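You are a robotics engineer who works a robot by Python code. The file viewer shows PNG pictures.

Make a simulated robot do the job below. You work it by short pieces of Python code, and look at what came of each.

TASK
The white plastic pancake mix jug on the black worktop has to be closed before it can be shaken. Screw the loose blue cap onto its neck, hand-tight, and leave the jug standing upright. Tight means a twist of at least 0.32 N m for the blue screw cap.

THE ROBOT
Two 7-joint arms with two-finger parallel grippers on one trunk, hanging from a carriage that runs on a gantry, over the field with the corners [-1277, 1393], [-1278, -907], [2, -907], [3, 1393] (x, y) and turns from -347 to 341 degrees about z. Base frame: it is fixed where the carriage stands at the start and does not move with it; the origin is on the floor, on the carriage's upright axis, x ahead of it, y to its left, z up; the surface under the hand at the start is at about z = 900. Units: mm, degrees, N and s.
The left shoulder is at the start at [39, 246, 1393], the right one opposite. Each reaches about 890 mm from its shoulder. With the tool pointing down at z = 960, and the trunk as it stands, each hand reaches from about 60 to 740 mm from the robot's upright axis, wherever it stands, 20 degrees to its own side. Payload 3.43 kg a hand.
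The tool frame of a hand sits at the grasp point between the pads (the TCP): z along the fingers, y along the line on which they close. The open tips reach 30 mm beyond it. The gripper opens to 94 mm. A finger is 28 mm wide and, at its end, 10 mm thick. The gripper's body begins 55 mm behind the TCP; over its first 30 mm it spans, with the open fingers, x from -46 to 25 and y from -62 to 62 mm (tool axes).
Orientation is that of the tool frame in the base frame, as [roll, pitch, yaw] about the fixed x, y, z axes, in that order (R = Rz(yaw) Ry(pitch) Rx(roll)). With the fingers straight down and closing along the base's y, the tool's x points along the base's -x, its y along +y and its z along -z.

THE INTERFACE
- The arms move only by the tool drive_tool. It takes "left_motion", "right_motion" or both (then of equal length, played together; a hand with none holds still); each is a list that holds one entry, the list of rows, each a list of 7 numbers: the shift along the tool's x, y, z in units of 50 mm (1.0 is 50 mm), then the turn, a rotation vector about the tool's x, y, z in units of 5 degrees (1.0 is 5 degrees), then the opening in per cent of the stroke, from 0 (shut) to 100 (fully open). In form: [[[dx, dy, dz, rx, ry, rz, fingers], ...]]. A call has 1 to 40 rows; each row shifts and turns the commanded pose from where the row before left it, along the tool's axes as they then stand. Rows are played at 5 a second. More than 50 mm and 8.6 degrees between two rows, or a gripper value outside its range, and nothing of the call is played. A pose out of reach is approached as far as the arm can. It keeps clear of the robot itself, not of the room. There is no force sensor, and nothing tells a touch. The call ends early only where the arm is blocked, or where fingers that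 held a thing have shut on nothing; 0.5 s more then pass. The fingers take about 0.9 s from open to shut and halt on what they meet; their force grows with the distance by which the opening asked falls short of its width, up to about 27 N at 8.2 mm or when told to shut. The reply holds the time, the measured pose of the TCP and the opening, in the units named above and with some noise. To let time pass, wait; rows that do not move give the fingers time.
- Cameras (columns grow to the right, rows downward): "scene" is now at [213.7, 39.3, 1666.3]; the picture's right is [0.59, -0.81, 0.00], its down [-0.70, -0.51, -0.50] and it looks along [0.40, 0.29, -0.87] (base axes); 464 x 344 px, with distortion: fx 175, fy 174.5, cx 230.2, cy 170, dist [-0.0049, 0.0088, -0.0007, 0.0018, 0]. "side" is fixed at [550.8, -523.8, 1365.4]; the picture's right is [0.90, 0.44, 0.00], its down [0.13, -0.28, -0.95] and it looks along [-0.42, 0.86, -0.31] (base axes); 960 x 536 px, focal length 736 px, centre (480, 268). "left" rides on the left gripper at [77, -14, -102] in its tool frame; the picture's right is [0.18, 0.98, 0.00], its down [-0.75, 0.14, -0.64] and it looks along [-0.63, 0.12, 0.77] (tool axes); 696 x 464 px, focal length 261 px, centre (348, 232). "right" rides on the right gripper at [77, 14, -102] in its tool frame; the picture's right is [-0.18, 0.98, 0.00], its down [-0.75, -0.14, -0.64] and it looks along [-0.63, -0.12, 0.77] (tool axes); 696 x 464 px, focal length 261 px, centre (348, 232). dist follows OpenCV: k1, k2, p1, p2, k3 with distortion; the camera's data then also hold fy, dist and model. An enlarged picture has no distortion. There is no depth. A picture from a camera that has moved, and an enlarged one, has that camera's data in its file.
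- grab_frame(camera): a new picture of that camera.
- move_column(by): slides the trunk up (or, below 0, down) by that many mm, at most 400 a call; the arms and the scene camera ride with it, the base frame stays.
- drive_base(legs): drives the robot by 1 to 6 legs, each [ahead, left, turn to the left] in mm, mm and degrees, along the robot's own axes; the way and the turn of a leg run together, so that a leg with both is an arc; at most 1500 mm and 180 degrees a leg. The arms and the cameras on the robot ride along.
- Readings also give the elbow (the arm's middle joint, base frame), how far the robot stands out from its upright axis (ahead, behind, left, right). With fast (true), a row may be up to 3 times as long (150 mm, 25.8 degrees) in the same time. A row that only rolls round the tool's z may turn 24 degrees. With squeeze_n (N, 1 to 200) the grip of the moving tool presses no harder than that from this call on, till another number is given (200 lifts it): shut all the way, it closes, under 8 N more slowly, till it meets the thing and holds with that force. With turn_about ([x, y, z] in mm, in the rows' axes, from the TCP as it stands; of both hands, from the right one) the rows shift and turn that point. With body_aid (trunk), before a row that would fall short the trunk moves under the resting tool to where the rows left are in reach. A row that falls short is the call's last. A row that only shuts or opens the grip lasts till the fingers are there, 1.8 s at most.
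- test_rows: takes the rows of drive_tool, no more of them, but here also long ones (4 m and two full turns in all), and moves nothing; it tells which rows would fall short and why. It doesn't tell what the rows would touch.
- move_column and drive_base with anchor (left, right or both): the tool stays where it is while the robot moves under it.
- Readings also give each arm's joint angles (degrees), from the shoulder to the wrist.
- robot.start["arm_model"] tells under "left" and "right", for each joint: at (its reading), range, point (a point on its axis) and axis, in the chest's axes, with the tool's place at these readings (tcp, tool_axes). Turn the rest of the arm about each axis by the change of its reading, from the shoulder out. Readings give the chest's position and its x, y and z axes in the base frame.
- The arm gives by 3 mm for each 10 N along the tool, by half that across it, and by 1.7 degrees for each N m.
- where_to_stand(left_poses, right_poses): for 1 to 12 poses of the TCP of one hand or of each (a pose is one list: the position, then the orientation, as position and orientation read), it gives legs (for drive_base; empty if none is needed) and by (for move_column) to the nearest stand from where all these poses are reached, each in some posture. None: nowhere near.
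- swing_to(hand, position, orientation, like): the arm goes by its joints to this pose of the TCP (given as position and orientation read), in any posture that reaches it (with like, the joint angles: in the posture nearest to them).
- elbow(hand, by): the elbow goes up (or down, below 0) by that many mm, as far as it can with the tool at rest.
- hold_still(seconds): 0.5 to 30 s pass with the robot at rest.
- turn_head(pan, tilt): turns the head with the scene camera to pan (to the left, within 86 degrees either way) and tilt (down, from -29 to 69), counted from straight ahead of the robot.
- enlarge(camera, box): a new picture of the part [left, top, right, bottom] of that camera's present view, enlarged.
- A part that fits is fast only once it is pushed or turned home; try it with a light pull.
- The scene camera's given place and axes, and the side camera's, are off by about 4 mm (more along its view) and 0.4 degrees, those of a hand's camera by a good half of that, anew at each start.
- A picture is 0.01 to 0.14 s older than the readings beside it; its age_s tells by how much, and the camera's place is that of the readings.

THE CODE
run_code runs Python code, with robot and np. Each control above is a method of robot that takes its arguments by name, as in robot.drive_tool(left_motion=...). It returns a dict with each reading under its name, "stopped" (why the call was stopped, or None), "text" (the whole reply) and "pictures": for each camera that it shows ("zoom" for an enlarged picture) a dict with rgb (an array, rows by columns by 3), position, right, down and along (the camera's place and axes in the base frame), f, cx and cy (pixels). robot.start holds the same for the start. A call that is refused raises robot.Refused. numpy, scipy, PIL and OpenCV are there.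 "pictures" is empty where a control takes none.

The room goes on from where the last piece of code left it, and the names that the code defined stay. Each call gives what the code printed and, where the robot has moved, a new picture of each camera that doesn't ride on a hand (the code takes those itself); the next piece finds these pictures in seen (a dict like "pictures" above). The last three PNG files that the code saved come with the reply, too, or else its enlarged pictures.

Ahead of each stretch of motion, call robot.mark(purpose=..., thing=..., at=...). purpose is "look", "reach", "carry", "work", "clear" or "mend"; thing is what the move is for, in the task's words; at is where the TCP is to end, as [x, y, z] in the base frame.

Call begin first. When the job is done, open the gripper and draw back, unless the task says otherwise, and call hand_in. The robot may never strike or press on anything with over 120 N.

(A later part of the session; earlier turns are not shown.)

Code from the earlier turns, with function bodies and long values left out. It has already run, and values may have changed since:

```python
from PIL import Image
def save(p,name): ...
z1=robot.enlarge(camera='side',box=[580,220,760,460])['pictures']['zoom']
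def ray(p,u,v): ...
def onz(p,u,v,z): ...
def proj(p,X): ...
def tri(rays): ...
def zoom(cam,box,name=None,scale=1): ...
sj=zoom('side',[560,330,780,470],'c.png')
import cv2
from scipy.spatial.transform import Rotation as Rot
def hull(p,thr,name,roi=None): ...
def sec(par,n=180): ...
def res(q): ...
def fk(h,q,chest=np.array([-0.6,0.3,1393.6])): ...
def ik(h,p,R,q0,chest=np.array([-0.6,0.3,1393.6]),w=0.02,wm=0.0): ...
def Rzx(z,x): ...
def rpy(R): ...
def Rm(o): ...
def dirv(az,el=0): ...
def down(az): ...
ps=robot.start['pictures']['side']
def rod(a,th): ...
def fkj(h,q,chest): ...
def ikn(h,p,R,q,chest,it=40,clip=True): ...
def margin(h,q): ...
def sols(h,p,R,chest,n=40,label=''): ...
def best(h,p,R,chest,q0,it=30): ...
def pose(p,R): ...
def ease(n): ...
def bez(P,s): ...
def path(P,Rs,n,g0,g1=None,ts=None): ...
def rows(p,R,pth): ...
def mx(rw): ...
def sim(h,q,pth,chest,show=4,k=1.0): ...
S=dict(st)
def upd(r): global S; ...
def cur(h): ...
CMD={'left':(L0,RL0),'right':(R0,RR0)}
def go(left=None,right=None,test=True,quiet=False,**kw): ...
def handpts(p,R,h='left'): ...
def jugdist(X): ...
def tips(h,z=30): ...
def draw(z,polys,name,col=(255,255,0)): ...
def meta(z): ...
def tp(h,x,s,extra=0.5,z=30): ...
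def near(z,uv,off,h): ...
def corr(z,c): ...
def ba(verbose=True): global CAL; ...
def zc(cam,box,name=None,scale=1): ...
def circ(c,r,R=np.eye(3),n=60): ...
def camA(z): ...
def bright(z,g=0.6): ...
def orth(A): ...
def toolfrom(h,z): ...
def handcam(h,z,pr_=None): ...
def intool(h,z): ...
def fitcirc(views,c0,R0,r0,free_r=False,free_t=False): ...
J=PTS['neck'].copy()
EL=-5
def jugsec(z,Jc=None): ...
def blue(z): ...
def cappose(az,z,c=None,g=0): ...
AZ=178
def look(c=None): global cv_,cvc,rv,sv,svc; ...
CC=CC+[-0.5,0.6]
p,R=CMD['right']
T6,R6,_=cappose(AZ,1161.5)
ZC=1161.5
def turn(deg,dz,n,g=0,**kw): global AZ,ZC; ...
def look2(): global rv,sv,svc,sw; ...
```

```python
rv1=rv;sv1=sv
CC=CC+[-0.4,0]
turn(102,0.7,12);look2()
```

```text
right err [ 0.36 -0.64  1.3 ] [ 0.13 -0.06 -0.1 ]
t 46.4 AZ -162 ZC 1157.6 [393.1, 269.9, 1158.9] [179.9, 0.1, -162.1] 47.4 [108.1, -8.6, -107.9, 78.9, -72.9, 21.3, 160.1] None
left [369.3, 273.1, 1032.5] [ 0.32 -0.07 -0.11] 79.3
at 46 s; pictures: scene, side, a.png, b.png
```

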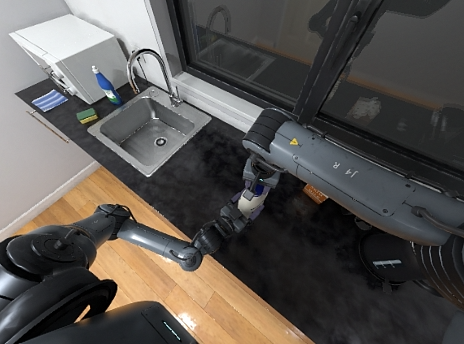

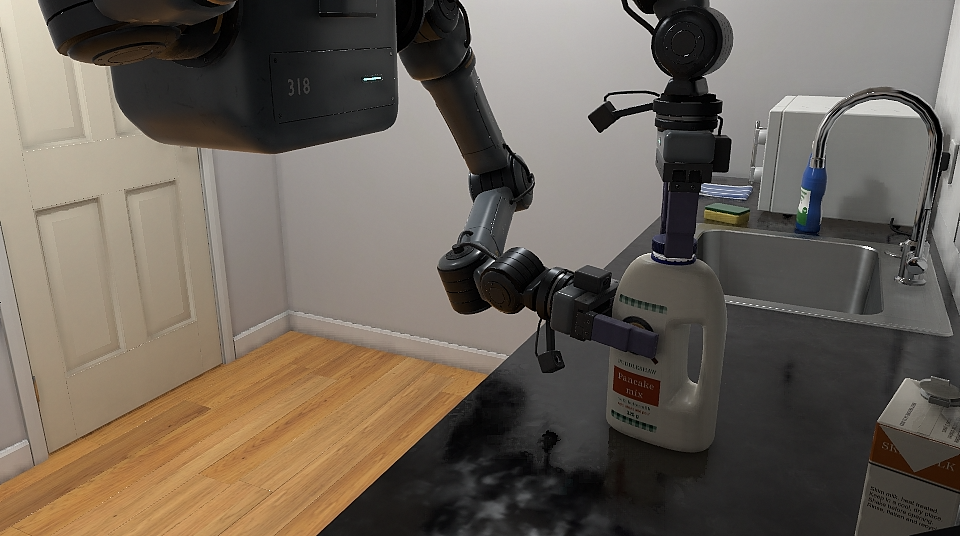

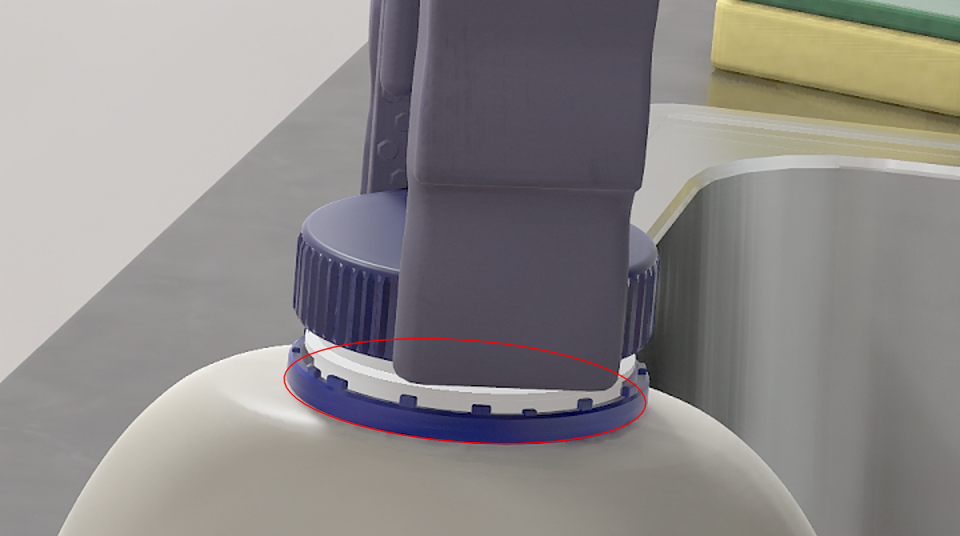

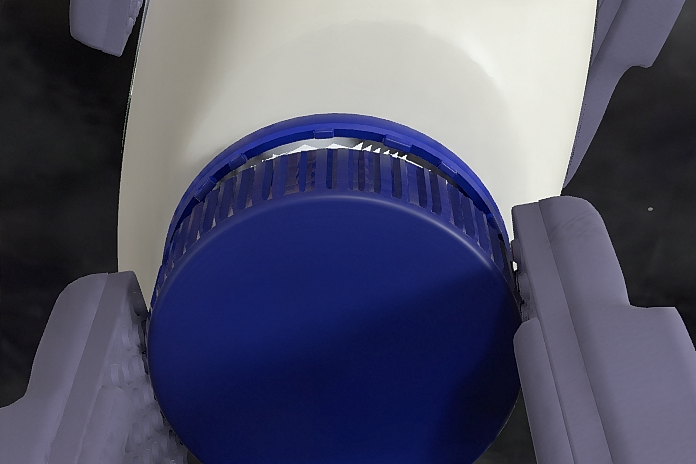

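```python
p,R=CMD['right']
pth=[(p,R,70)]+[(p,down(AZ+340*s),70) for s in np.linspace(0,1,16)[1:]]
AZ+=340;OFF=np.zeros(3);ZC=1158.4
pth+=[cappose(AZ,ZC,g=64)]
rw=rows(p,R,pth)
for x in rw[:-1]: x[:5]=[0,0,0,0,0]
print(robot.test_rows(right_motion=[rw])['text'])
r=upd(robot.drive_tool(right_motion=[rw]));CMD['right']=pth[-1][:2];print(r['text'])
look2()
```

```text
every row is in reach
t: 50.7
left_position: [369.3, 273.4, 1032.4]
left_orientation: [177.7, 85.2, 167.7]
left_finger_gap: 79.3
left_joint angles: [9.4, 36.4, -76.6, 114.4, 64.2, -17.0, 15.5]
left_elbow: [34.8, 590.3, 1106.6]
right_position: [392.4, 270.9, 1157.3]
right_orientation: [179.8, 0.2, 178.1]
right_finger_gap: 60.1
right_joint angles: [124.5, -15.1, -128.8, 85.8, -42.7, 36.2, -163.2]
right_elbow: [254.1, 35.7, 1559.9]
right joints allow a turn about the tool's z of: [350.0, -20.0]
trunk travel left (down, up): [-546.0, 235.0]
robot x, y, heading: [-59.7, 166.3, -0.1]
stands out: [504.0, 94.0, 494.0, 316.0]
chest position: [-62.5, 168.0, 1393.3]
chest axes: [[1.0, 0.0001, 0.0002], [-0.0001, 1.0, 0.0], [-0.0002, 0.0, 1.0]]
head pan, tilt: [35.9, 60.2]
at 51 s; pictures: scene, side, a.png, b.png
```

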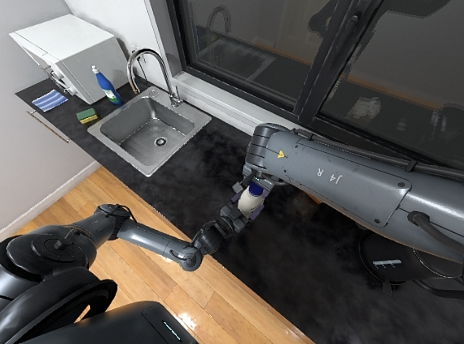

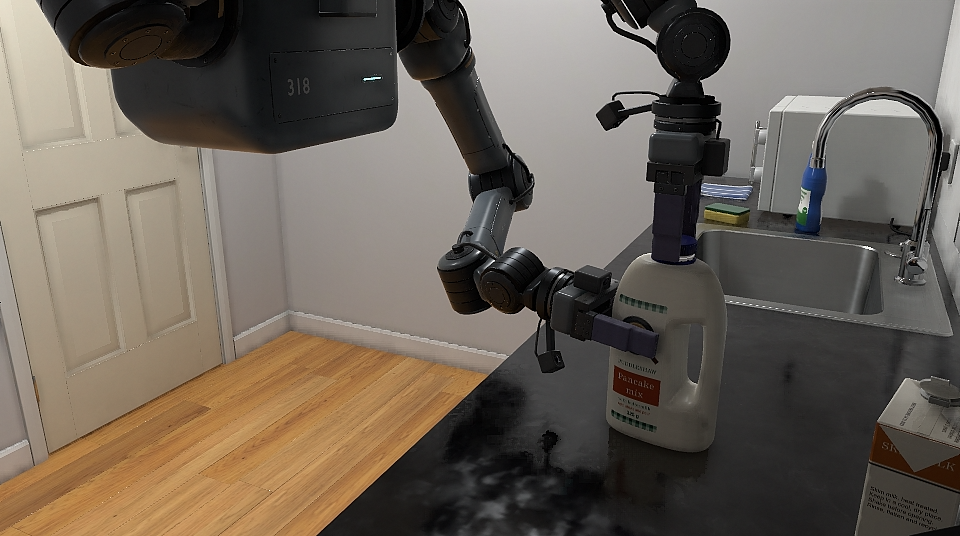

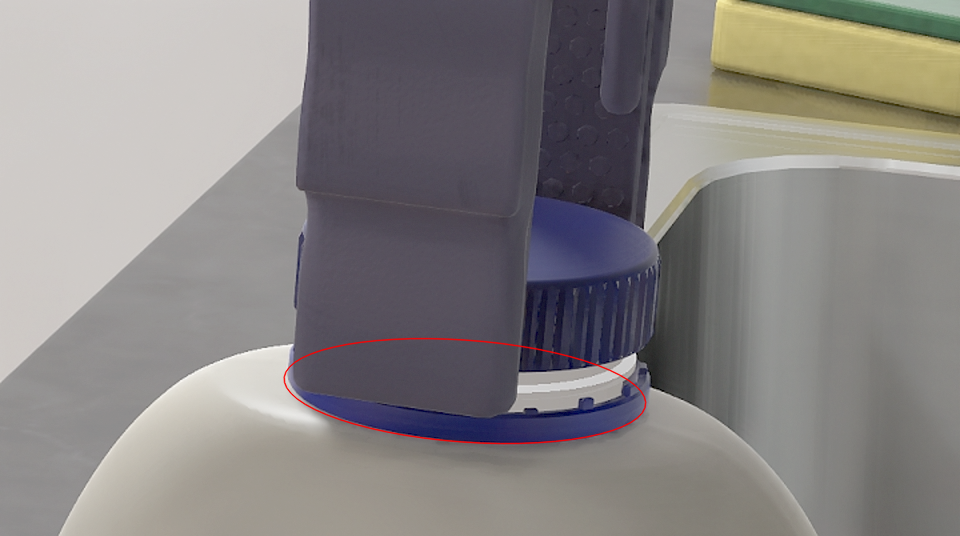

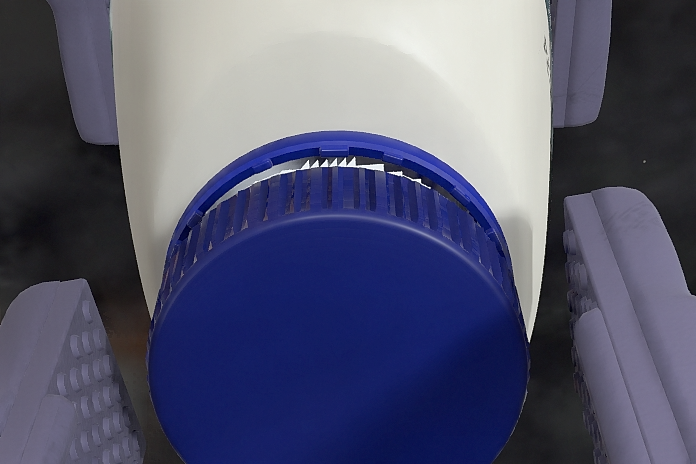

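```python
ZC=1159.9;CC=CC+[0,0.3]
r=go(right=[cappose(AZ,ZC,g=58),cappose(AZ,ZC,g=0)],quiet=True,squeeze_n=20);print(S['right_position'],S['right_orientation'],S['right_finger_gap'])
rv2,_=zc('right',[270,120,426,224]);draw(bright(rv2,.8),[],'c.png')
turn(85,1.6,10);look2()
```

```text
right err [ 0.2   0.63 -0.9 ] [ 0.1 -0.1  0. ]
[391.8, 271.1, 1159.0] [179.9, 0.1, 178.0] 47.6
right err [ 0.2   0.23 -0.7 ] [ 0.32 -0.28 -0.  ]
t 54.5 AZ 93 ZC 1158.3000000000002 [391.8, 270.7, 1157.6] [179.7, -0.3, 93.0] 47.6 [113.7, -10.2, -115.0, 81.5, -63.8, 27.1, -90.0] None
left [369.5, 273.6, 1032.4] [ 0.15 -0.23 -0.11] 79.3
at 55 s; pictures: scene, side, c.png, a.png, b.png
```

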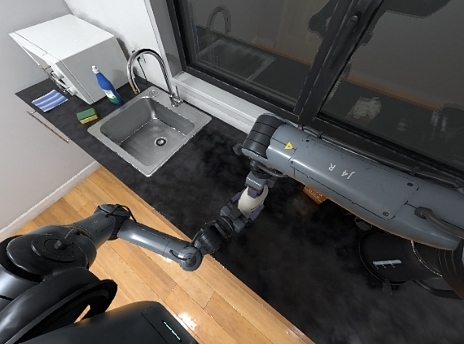

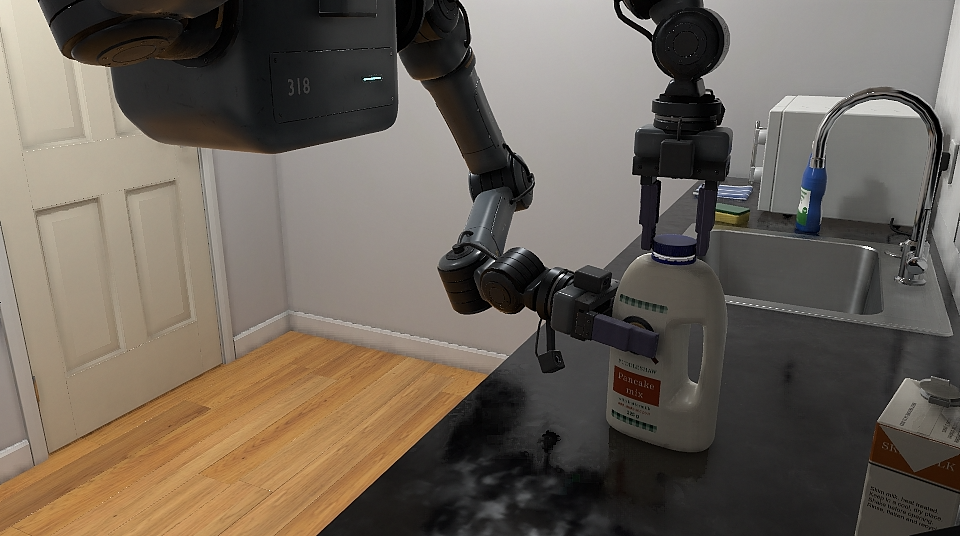

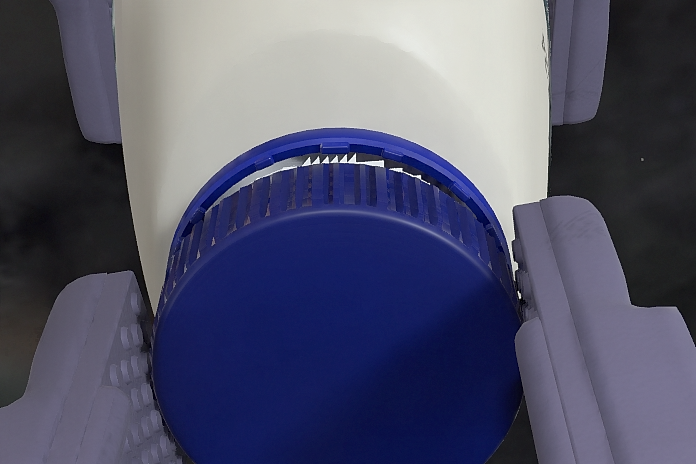

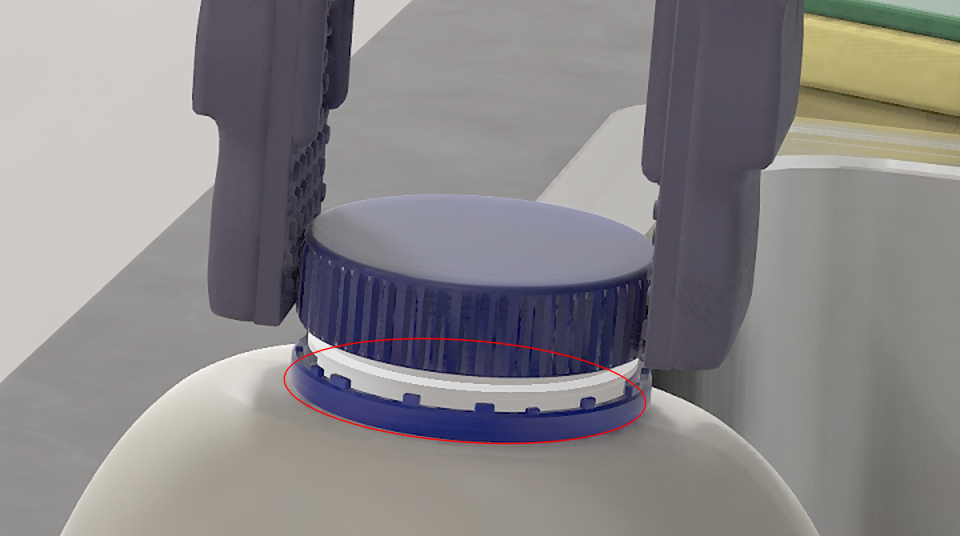

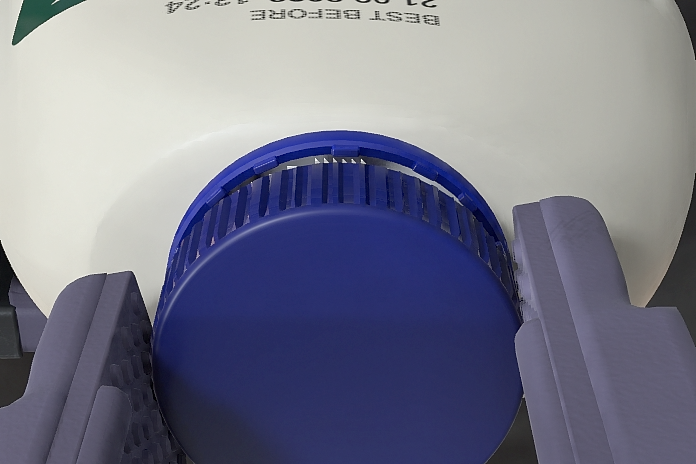

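```python
rv3=rv
CC=CC+[-0.4,0]
turn(68,1.0,8);look2()
```

```text
right err [ 1.6  -0.97 -1.3 ] [0.05 0.13 0.6 ]
t 56.8 AZ 25 ZC 1157.3000000000002 [392.8, 269.5, 1156.0] [-179.9, 0.1, 25.6] 47.8 [109.7, -9.2, -110.2, 79.4, -70.4, 23.4, -26.4] None
left [367.1, 272.8, 1032.2] [-0.02 -0.1  -0.9 ] 79.4
at 57 s; pictures: scene, side, a.png, b.png
```

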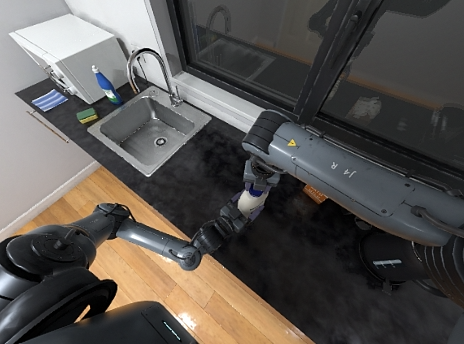

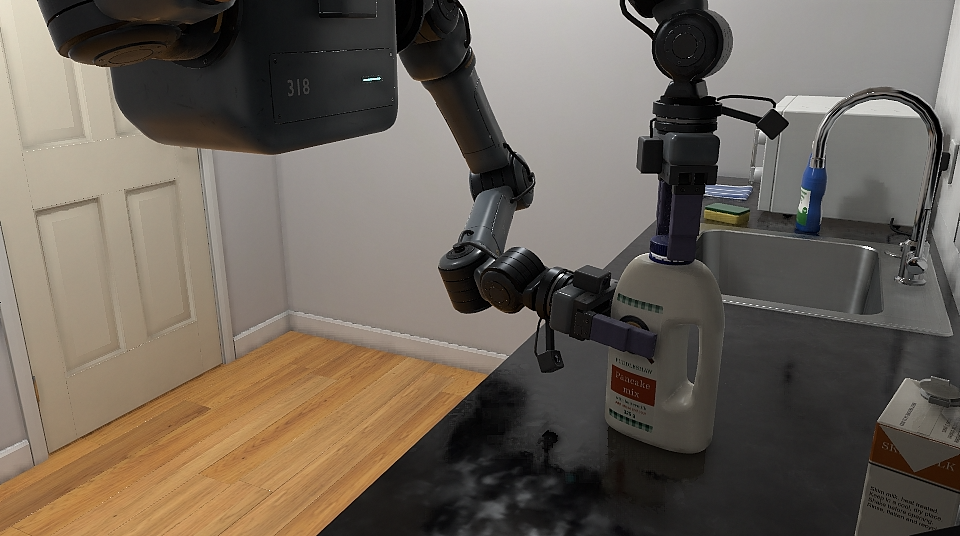

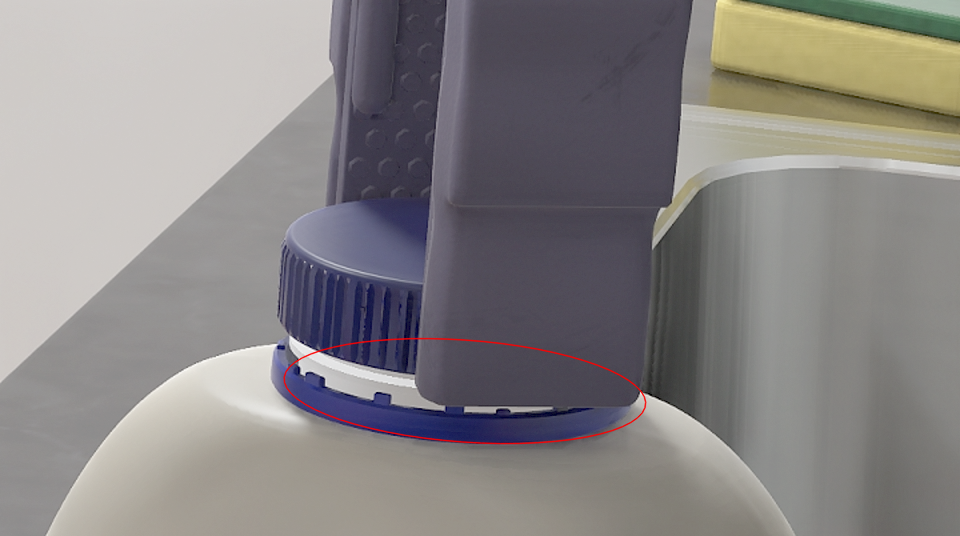

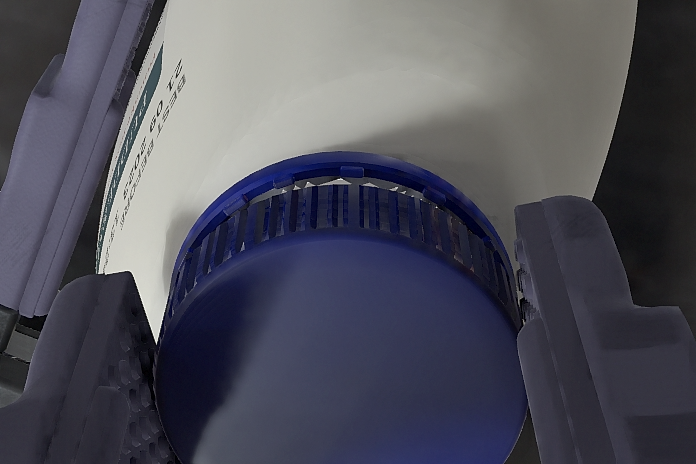

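```python
rv4=rv;sv4=sv
sj2=zoom('side',[560,330,780,470])
Image.fromarray(np.dstack([bright(sj)['rgb'][...,1],bright(sj2)['rgb'][...,1],bright(sj2)['rgb'][...,1]])).save('a.png')
z1b=zoom('side',[580,220,760,460])
Image.fromarray(np.dstack([bright(z1)['rgb'][...,1],bright(z1b)['rgb'][...,1],bright(z1b)['rgb'][...,1]])).save('b.png')
g=robot.grab_frame(camera='right')['pictures']['right'];save(bright(g,.8),'c.png')
print(toolfrom('right',g)[0],rpy(toolfrom('right',g)[1]), rpy(toolfrom('right',rv3)[1]),rpy(toolfrom('right',rv1)[1]))
```

```text
[ 393.65  268.77 1156.87] [-179.88    0.1    25.6 ] [179.71  -0.22  92.96] [-179.91    0.13  -59.8 ]
at 57 s; pictures: a.png, b.png, c.png
```

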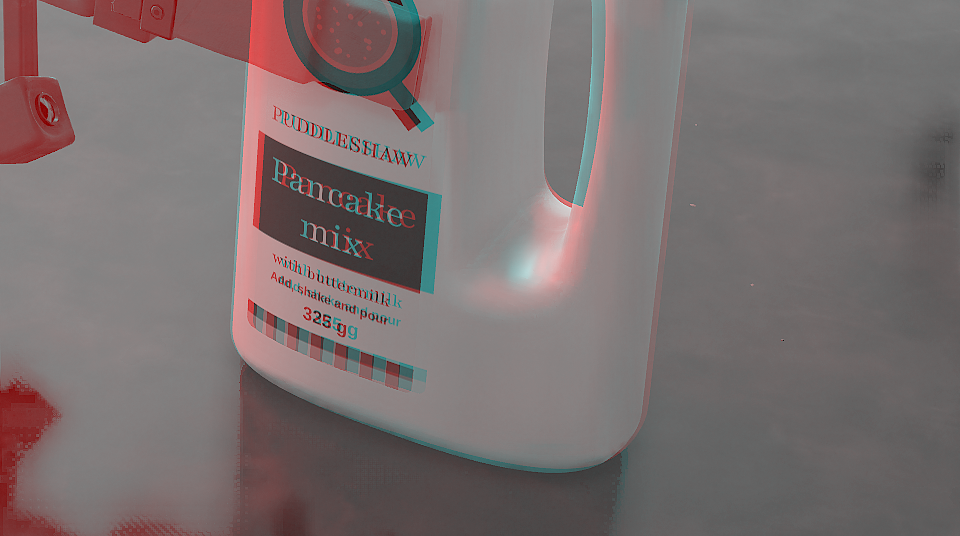

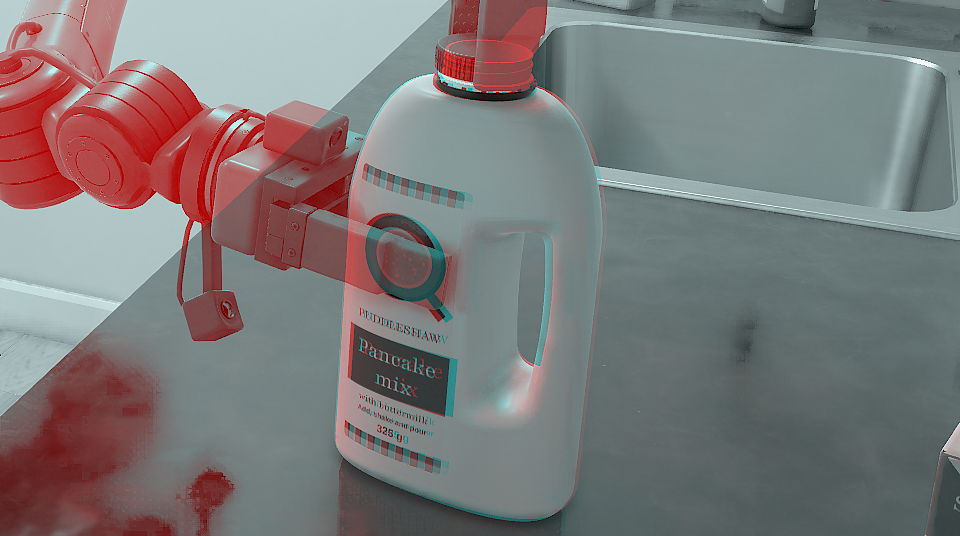

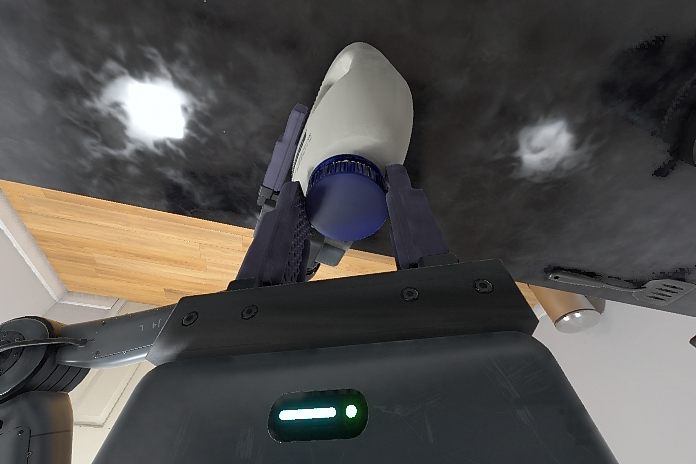

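```python
p,R=CMD['right'];pl_,Rl_=CMD['left']
OFF=np.array([-3.0,0,0]);CC=(p+R@OFF)[:2]
robot.mark(purpose='work',thing='blue cap (tighten it)',at=[float(v) for v in p])
pr_=[(p,R,0)]*3+[cappose(AZ-15*s,ZC,g=0) for s in np.linspace(0,1,6)[1:]]
r=go(left=[(pl_,Rl_,0)]*len(pr_),right=pr_,squeeze_n=200);AZ-=15
look2()
```

```text
left err [-2.24  1.09  0.94] [ 0.   0.2 -0.8]
right err [ 0.86 -0.62 -1.7 ] [ 0.13 -0.18  0.7 ]
t: 59.0
left_position: [367.4, 273.1, 1032.3]
left_orientation: [-179.6, 84.8, 169.6]
left_finger_gap: 79.3
left_joint angles: [9.5, 36.9, -76.7, 114.7, 63.6, -17.1, 16.1]
left_elbow: [34.6, 594.0, 1110.5]
right_position: [392.3, 269.1, 1155.6]
right_orientation: [-179.9, -0.2, 10.7]
right_finger_gap: 47.0
right_joint angles: [109.6, -9.0, -110.1, 79.9, -70.3, 22.9, -11.4]
right_elbow: [291.7, 2.4, 1493.4]
left joints allow a turn about the tool's z of: [190.0, -180.0]
right joints allow a turn about the tool's z of: [190.0, -180.0]
trunk travel left (down, up): [-546.0, 235.0]
robot x, y, heading: [-59.7, 166.3, -0.1]
stands out: [559.0, 94.0, 497.0, 312.0]
chest position: [-62.5, 168.8, 1392.1]
chest axes: [[1.0, 0.0001, -0.0001], [-0.0001, 1.0, 0.0], [0.0001, 0.0, 1.0]]
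head pan, tilt: [35.9, 60.2]
at 59 s; pictures: scene, side, a.png, b.png
```

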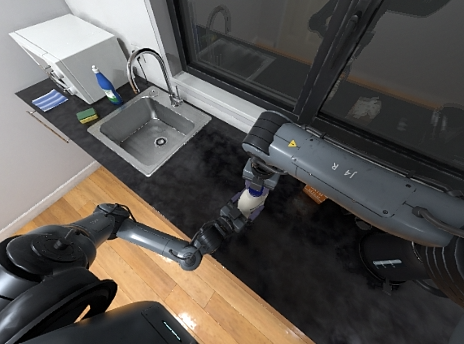

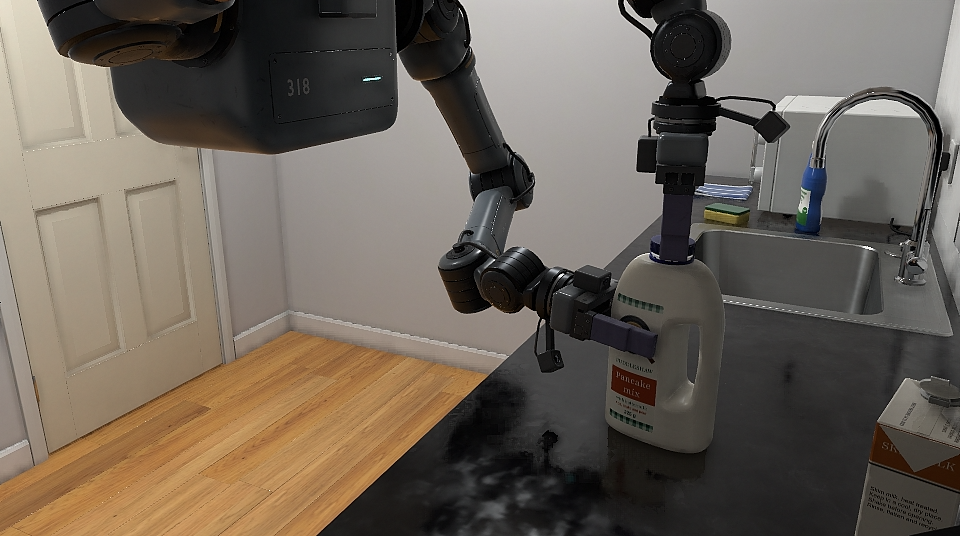

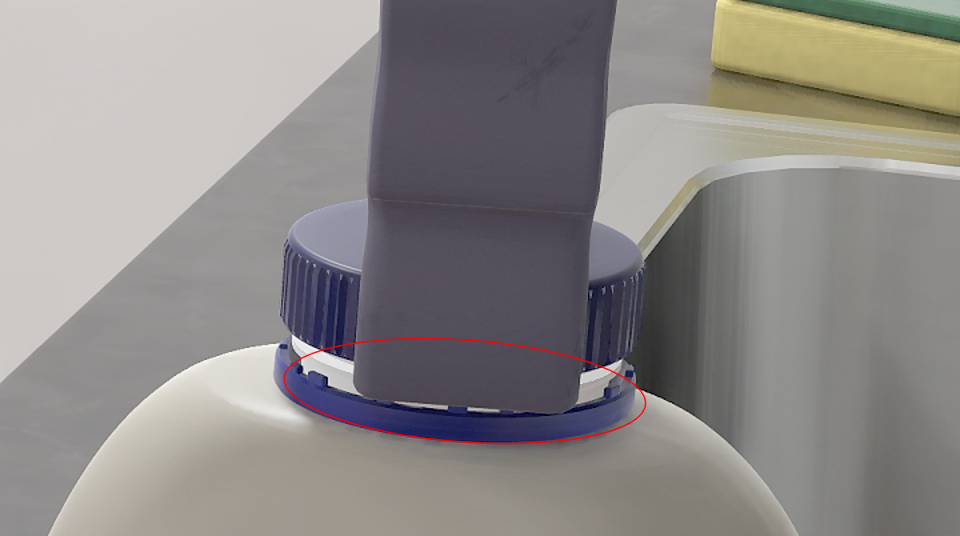

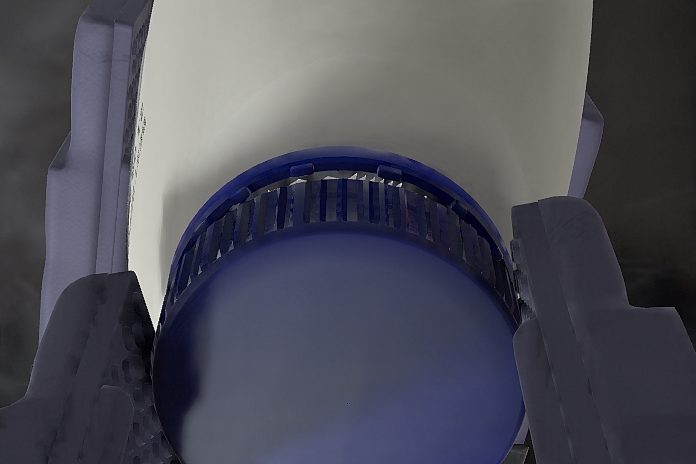

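```python
def unwrap(z,c,r,z0,z1,a0,a1,R=np.eye(3),k=6):
    A=np.radians(np.linspace(a0,a1,int(abs(a1-a0)*k)));Z=np.linspace(z0,z1,int(abs(z1-z0)*7))
    X=np.stack(np.broadcast_arrays(r*np.cos(A)[None],r*np.sin(A)[None],Z[:,None]),-1)@R.T+c
    uv=(proj(z,X)-.5).astype(np.float32);return cv2.remap(bright(z,.55)['rgb'],uv[...,0],uv[...,1],cv2.INTER_CUBIC)
rgt=np.array(ps['right'])
ims=[unwrap(corr(z,CAL['side']),J+rgt*du/7.3,24,2,-19,-150,10) for z,du in((sv4,-12.5),(sv,-10))]
for z,x,y in((rv3,-0.7,0.4),(rv4,-4.1,0.6),(rv,-3.4,0.4)):
    ims.append(unwrap(corr(intool('right',z),CAL['right']),np.array([x,y,0]),24,17,38,-80,80))
Image.fromarray(np.vstack(ims)).save('a.png')
for z,X in((rv4,0),(rv,0)): print(rpy(toolfrom('right',z)[1]))
```

```text
[-179.88    0.1    25.6 ]
[180.    -0.12  10.78]
at 59 s; pictures: a.png
```

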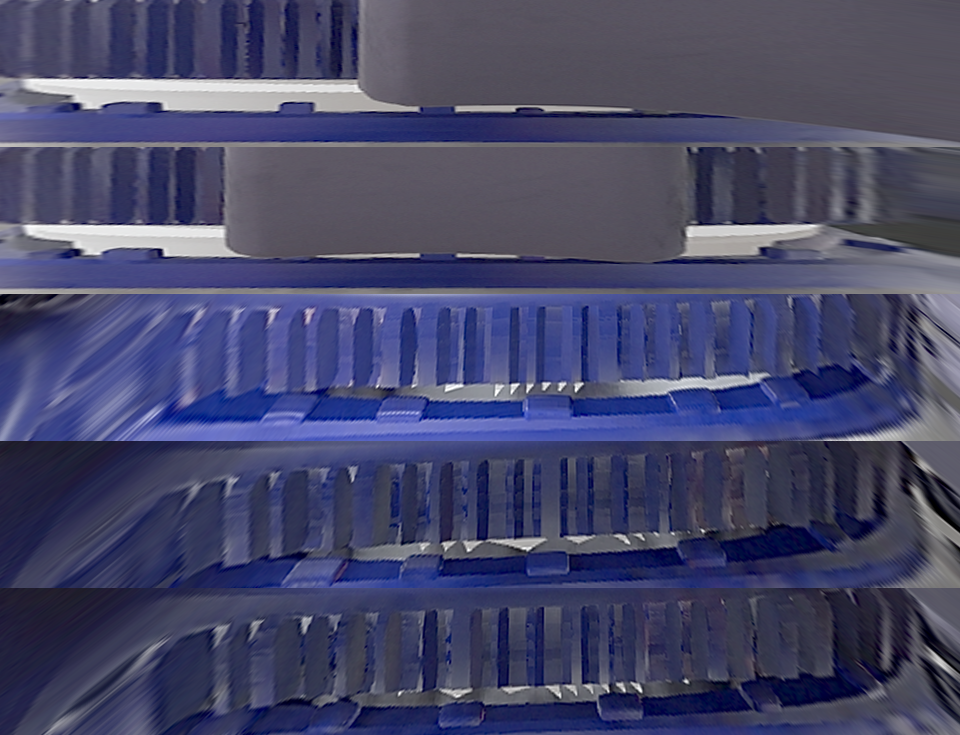

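```python
p,R=CMD['right'];pl_,Rl_=CMD['left']
UP=p+[0,-10,85];BK=pl_-95*dirv(-10,EL)
robot.mark(purpose='clear',thing='blue cap and pancake mix jug',at=[float(v) for v in UP])
r=go(right=[(p,R,75)],quiet=True);print(S['right_orientation'],S['right_finger_gap'],np.degrees(Rot.from_matrix(cur('left')[1]@Rl_.T).as_rotvec()))
r=go(left=[(pl_,Rl_,100)],quiet=True);print(S['left_finger_gap'])
if S['left_finger_gap']>90 and S['right_finger_gap']>62:
    r=go(left=path([pl_,BK],[Rl_,Rl_],7,100),right=path([p,p+[0,0,45],UP],[R,R],7,75))
f1,f1c=zc('side',[615,210,735,277]);draw(bright(f1),[],'a.png')
z1c=zoom('side',[580,220,760,460])
Image.fromarray(np.dstack([bright(z1)['rgb'][...,1],bright(z1c)['rgb'][...,1],bright(z1c)['rgb'][...,1]])).save('b.png')
save(robot.grab_frame(camera='right')['pictures']['right'],'c.png')
```

```text
right err [-0.24 -0.42 -1.3 ] [ 0.13 -0.18 -0.1 ]
[-179.9, -0.2, 9.9] 69.9 [0.09 0.09 0.2 ]
left err [-1.34  0.39  1.04] [0.09 0.19 0.2 ]
94.0
left err [-0.34  0.55  1.96] [0.13 0.18 0.3 ]
right err [-0.54 -0.92 -2.6 ] [ 0.13 -0.18 -0.2 ]
t: 62.4
left_position: [276.1, 289.0, 1041.6]
left_orientation: [178.9, 84.8, 169.2]
left_finger_gap: 94.0
left_joint angles: [-3.0, 40.5, -79.2, 124.7, 71.1, -7.2, 6.6]
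left_elbow: [-29.2, 612.8, 1113.8]
right_position: [390.9, 258.8, 1239.7]
right_orientation: [-179.9, -0.2, 9.8]
right_finger_gap: 69.9
right_joint angles: [121.8, -7.2, -110.3, 82.4, -69.6, 34.3, -9.6]
right_elbow: [266.6, -6.0, 1556.0]
left joints allow a turn about the tool's z of: [180.0, -170.0]
right joints allow a turn about the tool's z of: [180.0, -170.0]
trunk travel left (down, up): [-546.0, 235.0]
robot x, y, heading: [-59.7, 166.3, -0.1]
stands out: [558.0, 94.0, 514.0, 310.0]
chest position: [-62.5, 168.9, 1392.0]
chest axes: [[1.0, 0.0001, 0.0], [-0.0001, 1.0, 0.0001], [0.0, -0.0001, 1.0]]
head pan, tilt: [35.9, 60.2]
at 62 s; pictures: scene, side, a.png, b.png, c.png
```

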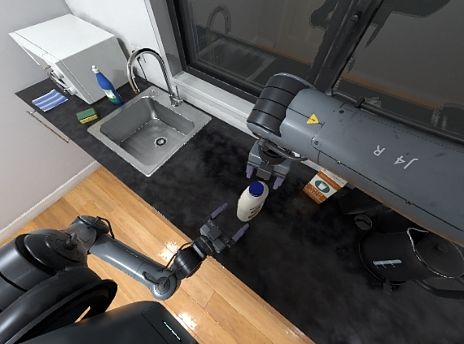

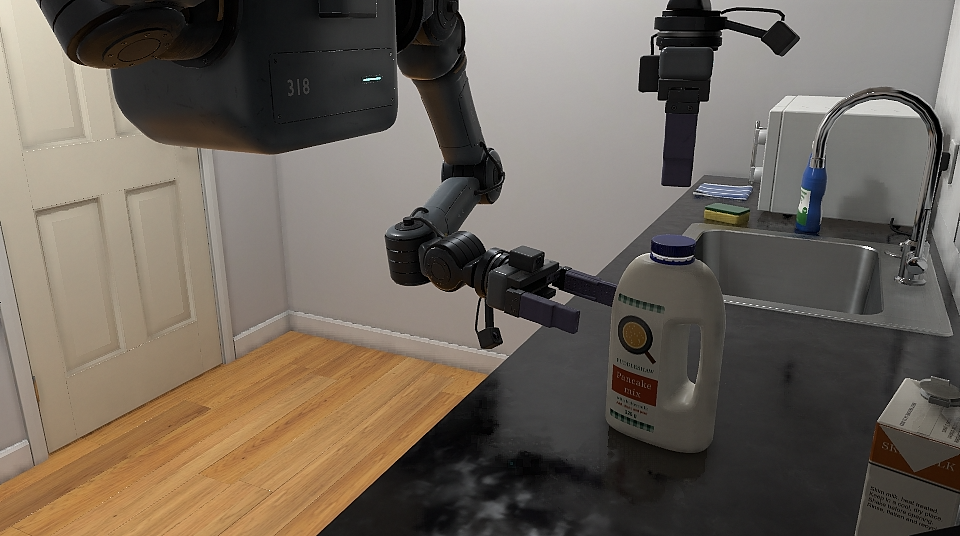

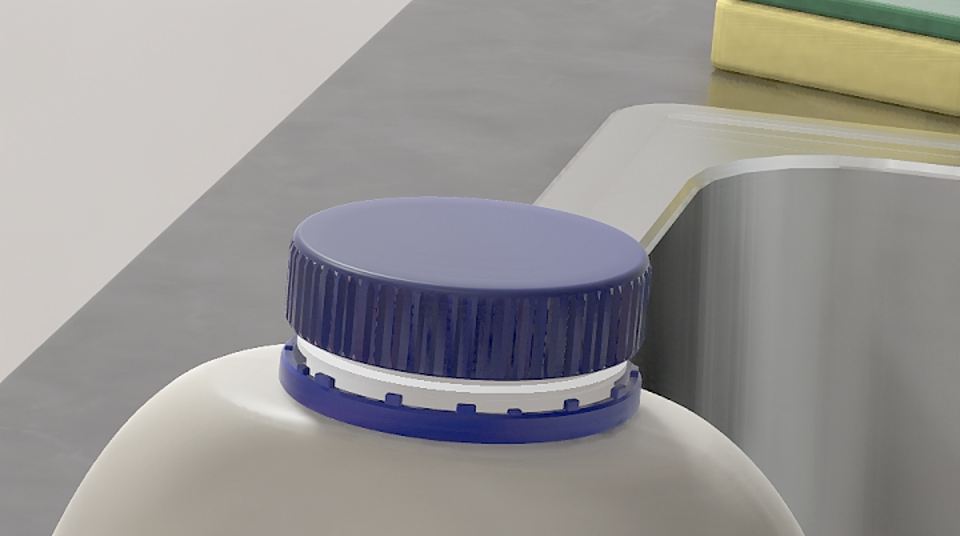

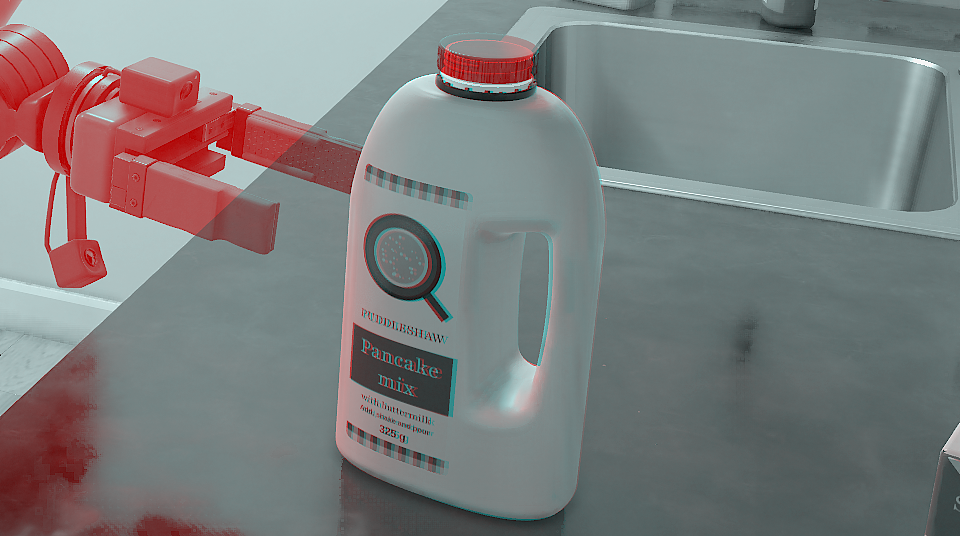

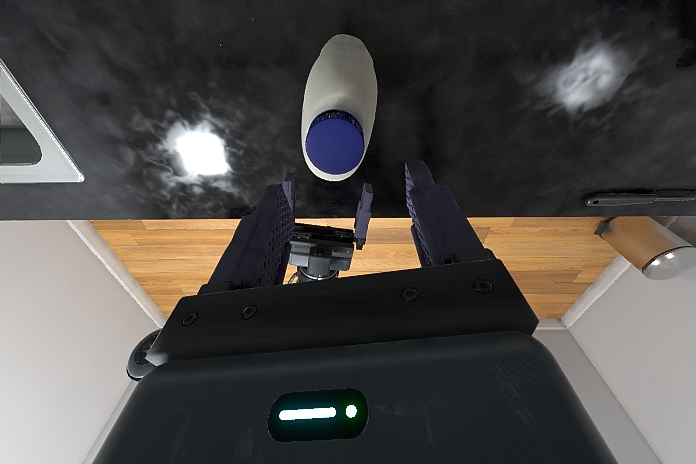

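Request:
hand_in()

```text
Handed in.
```

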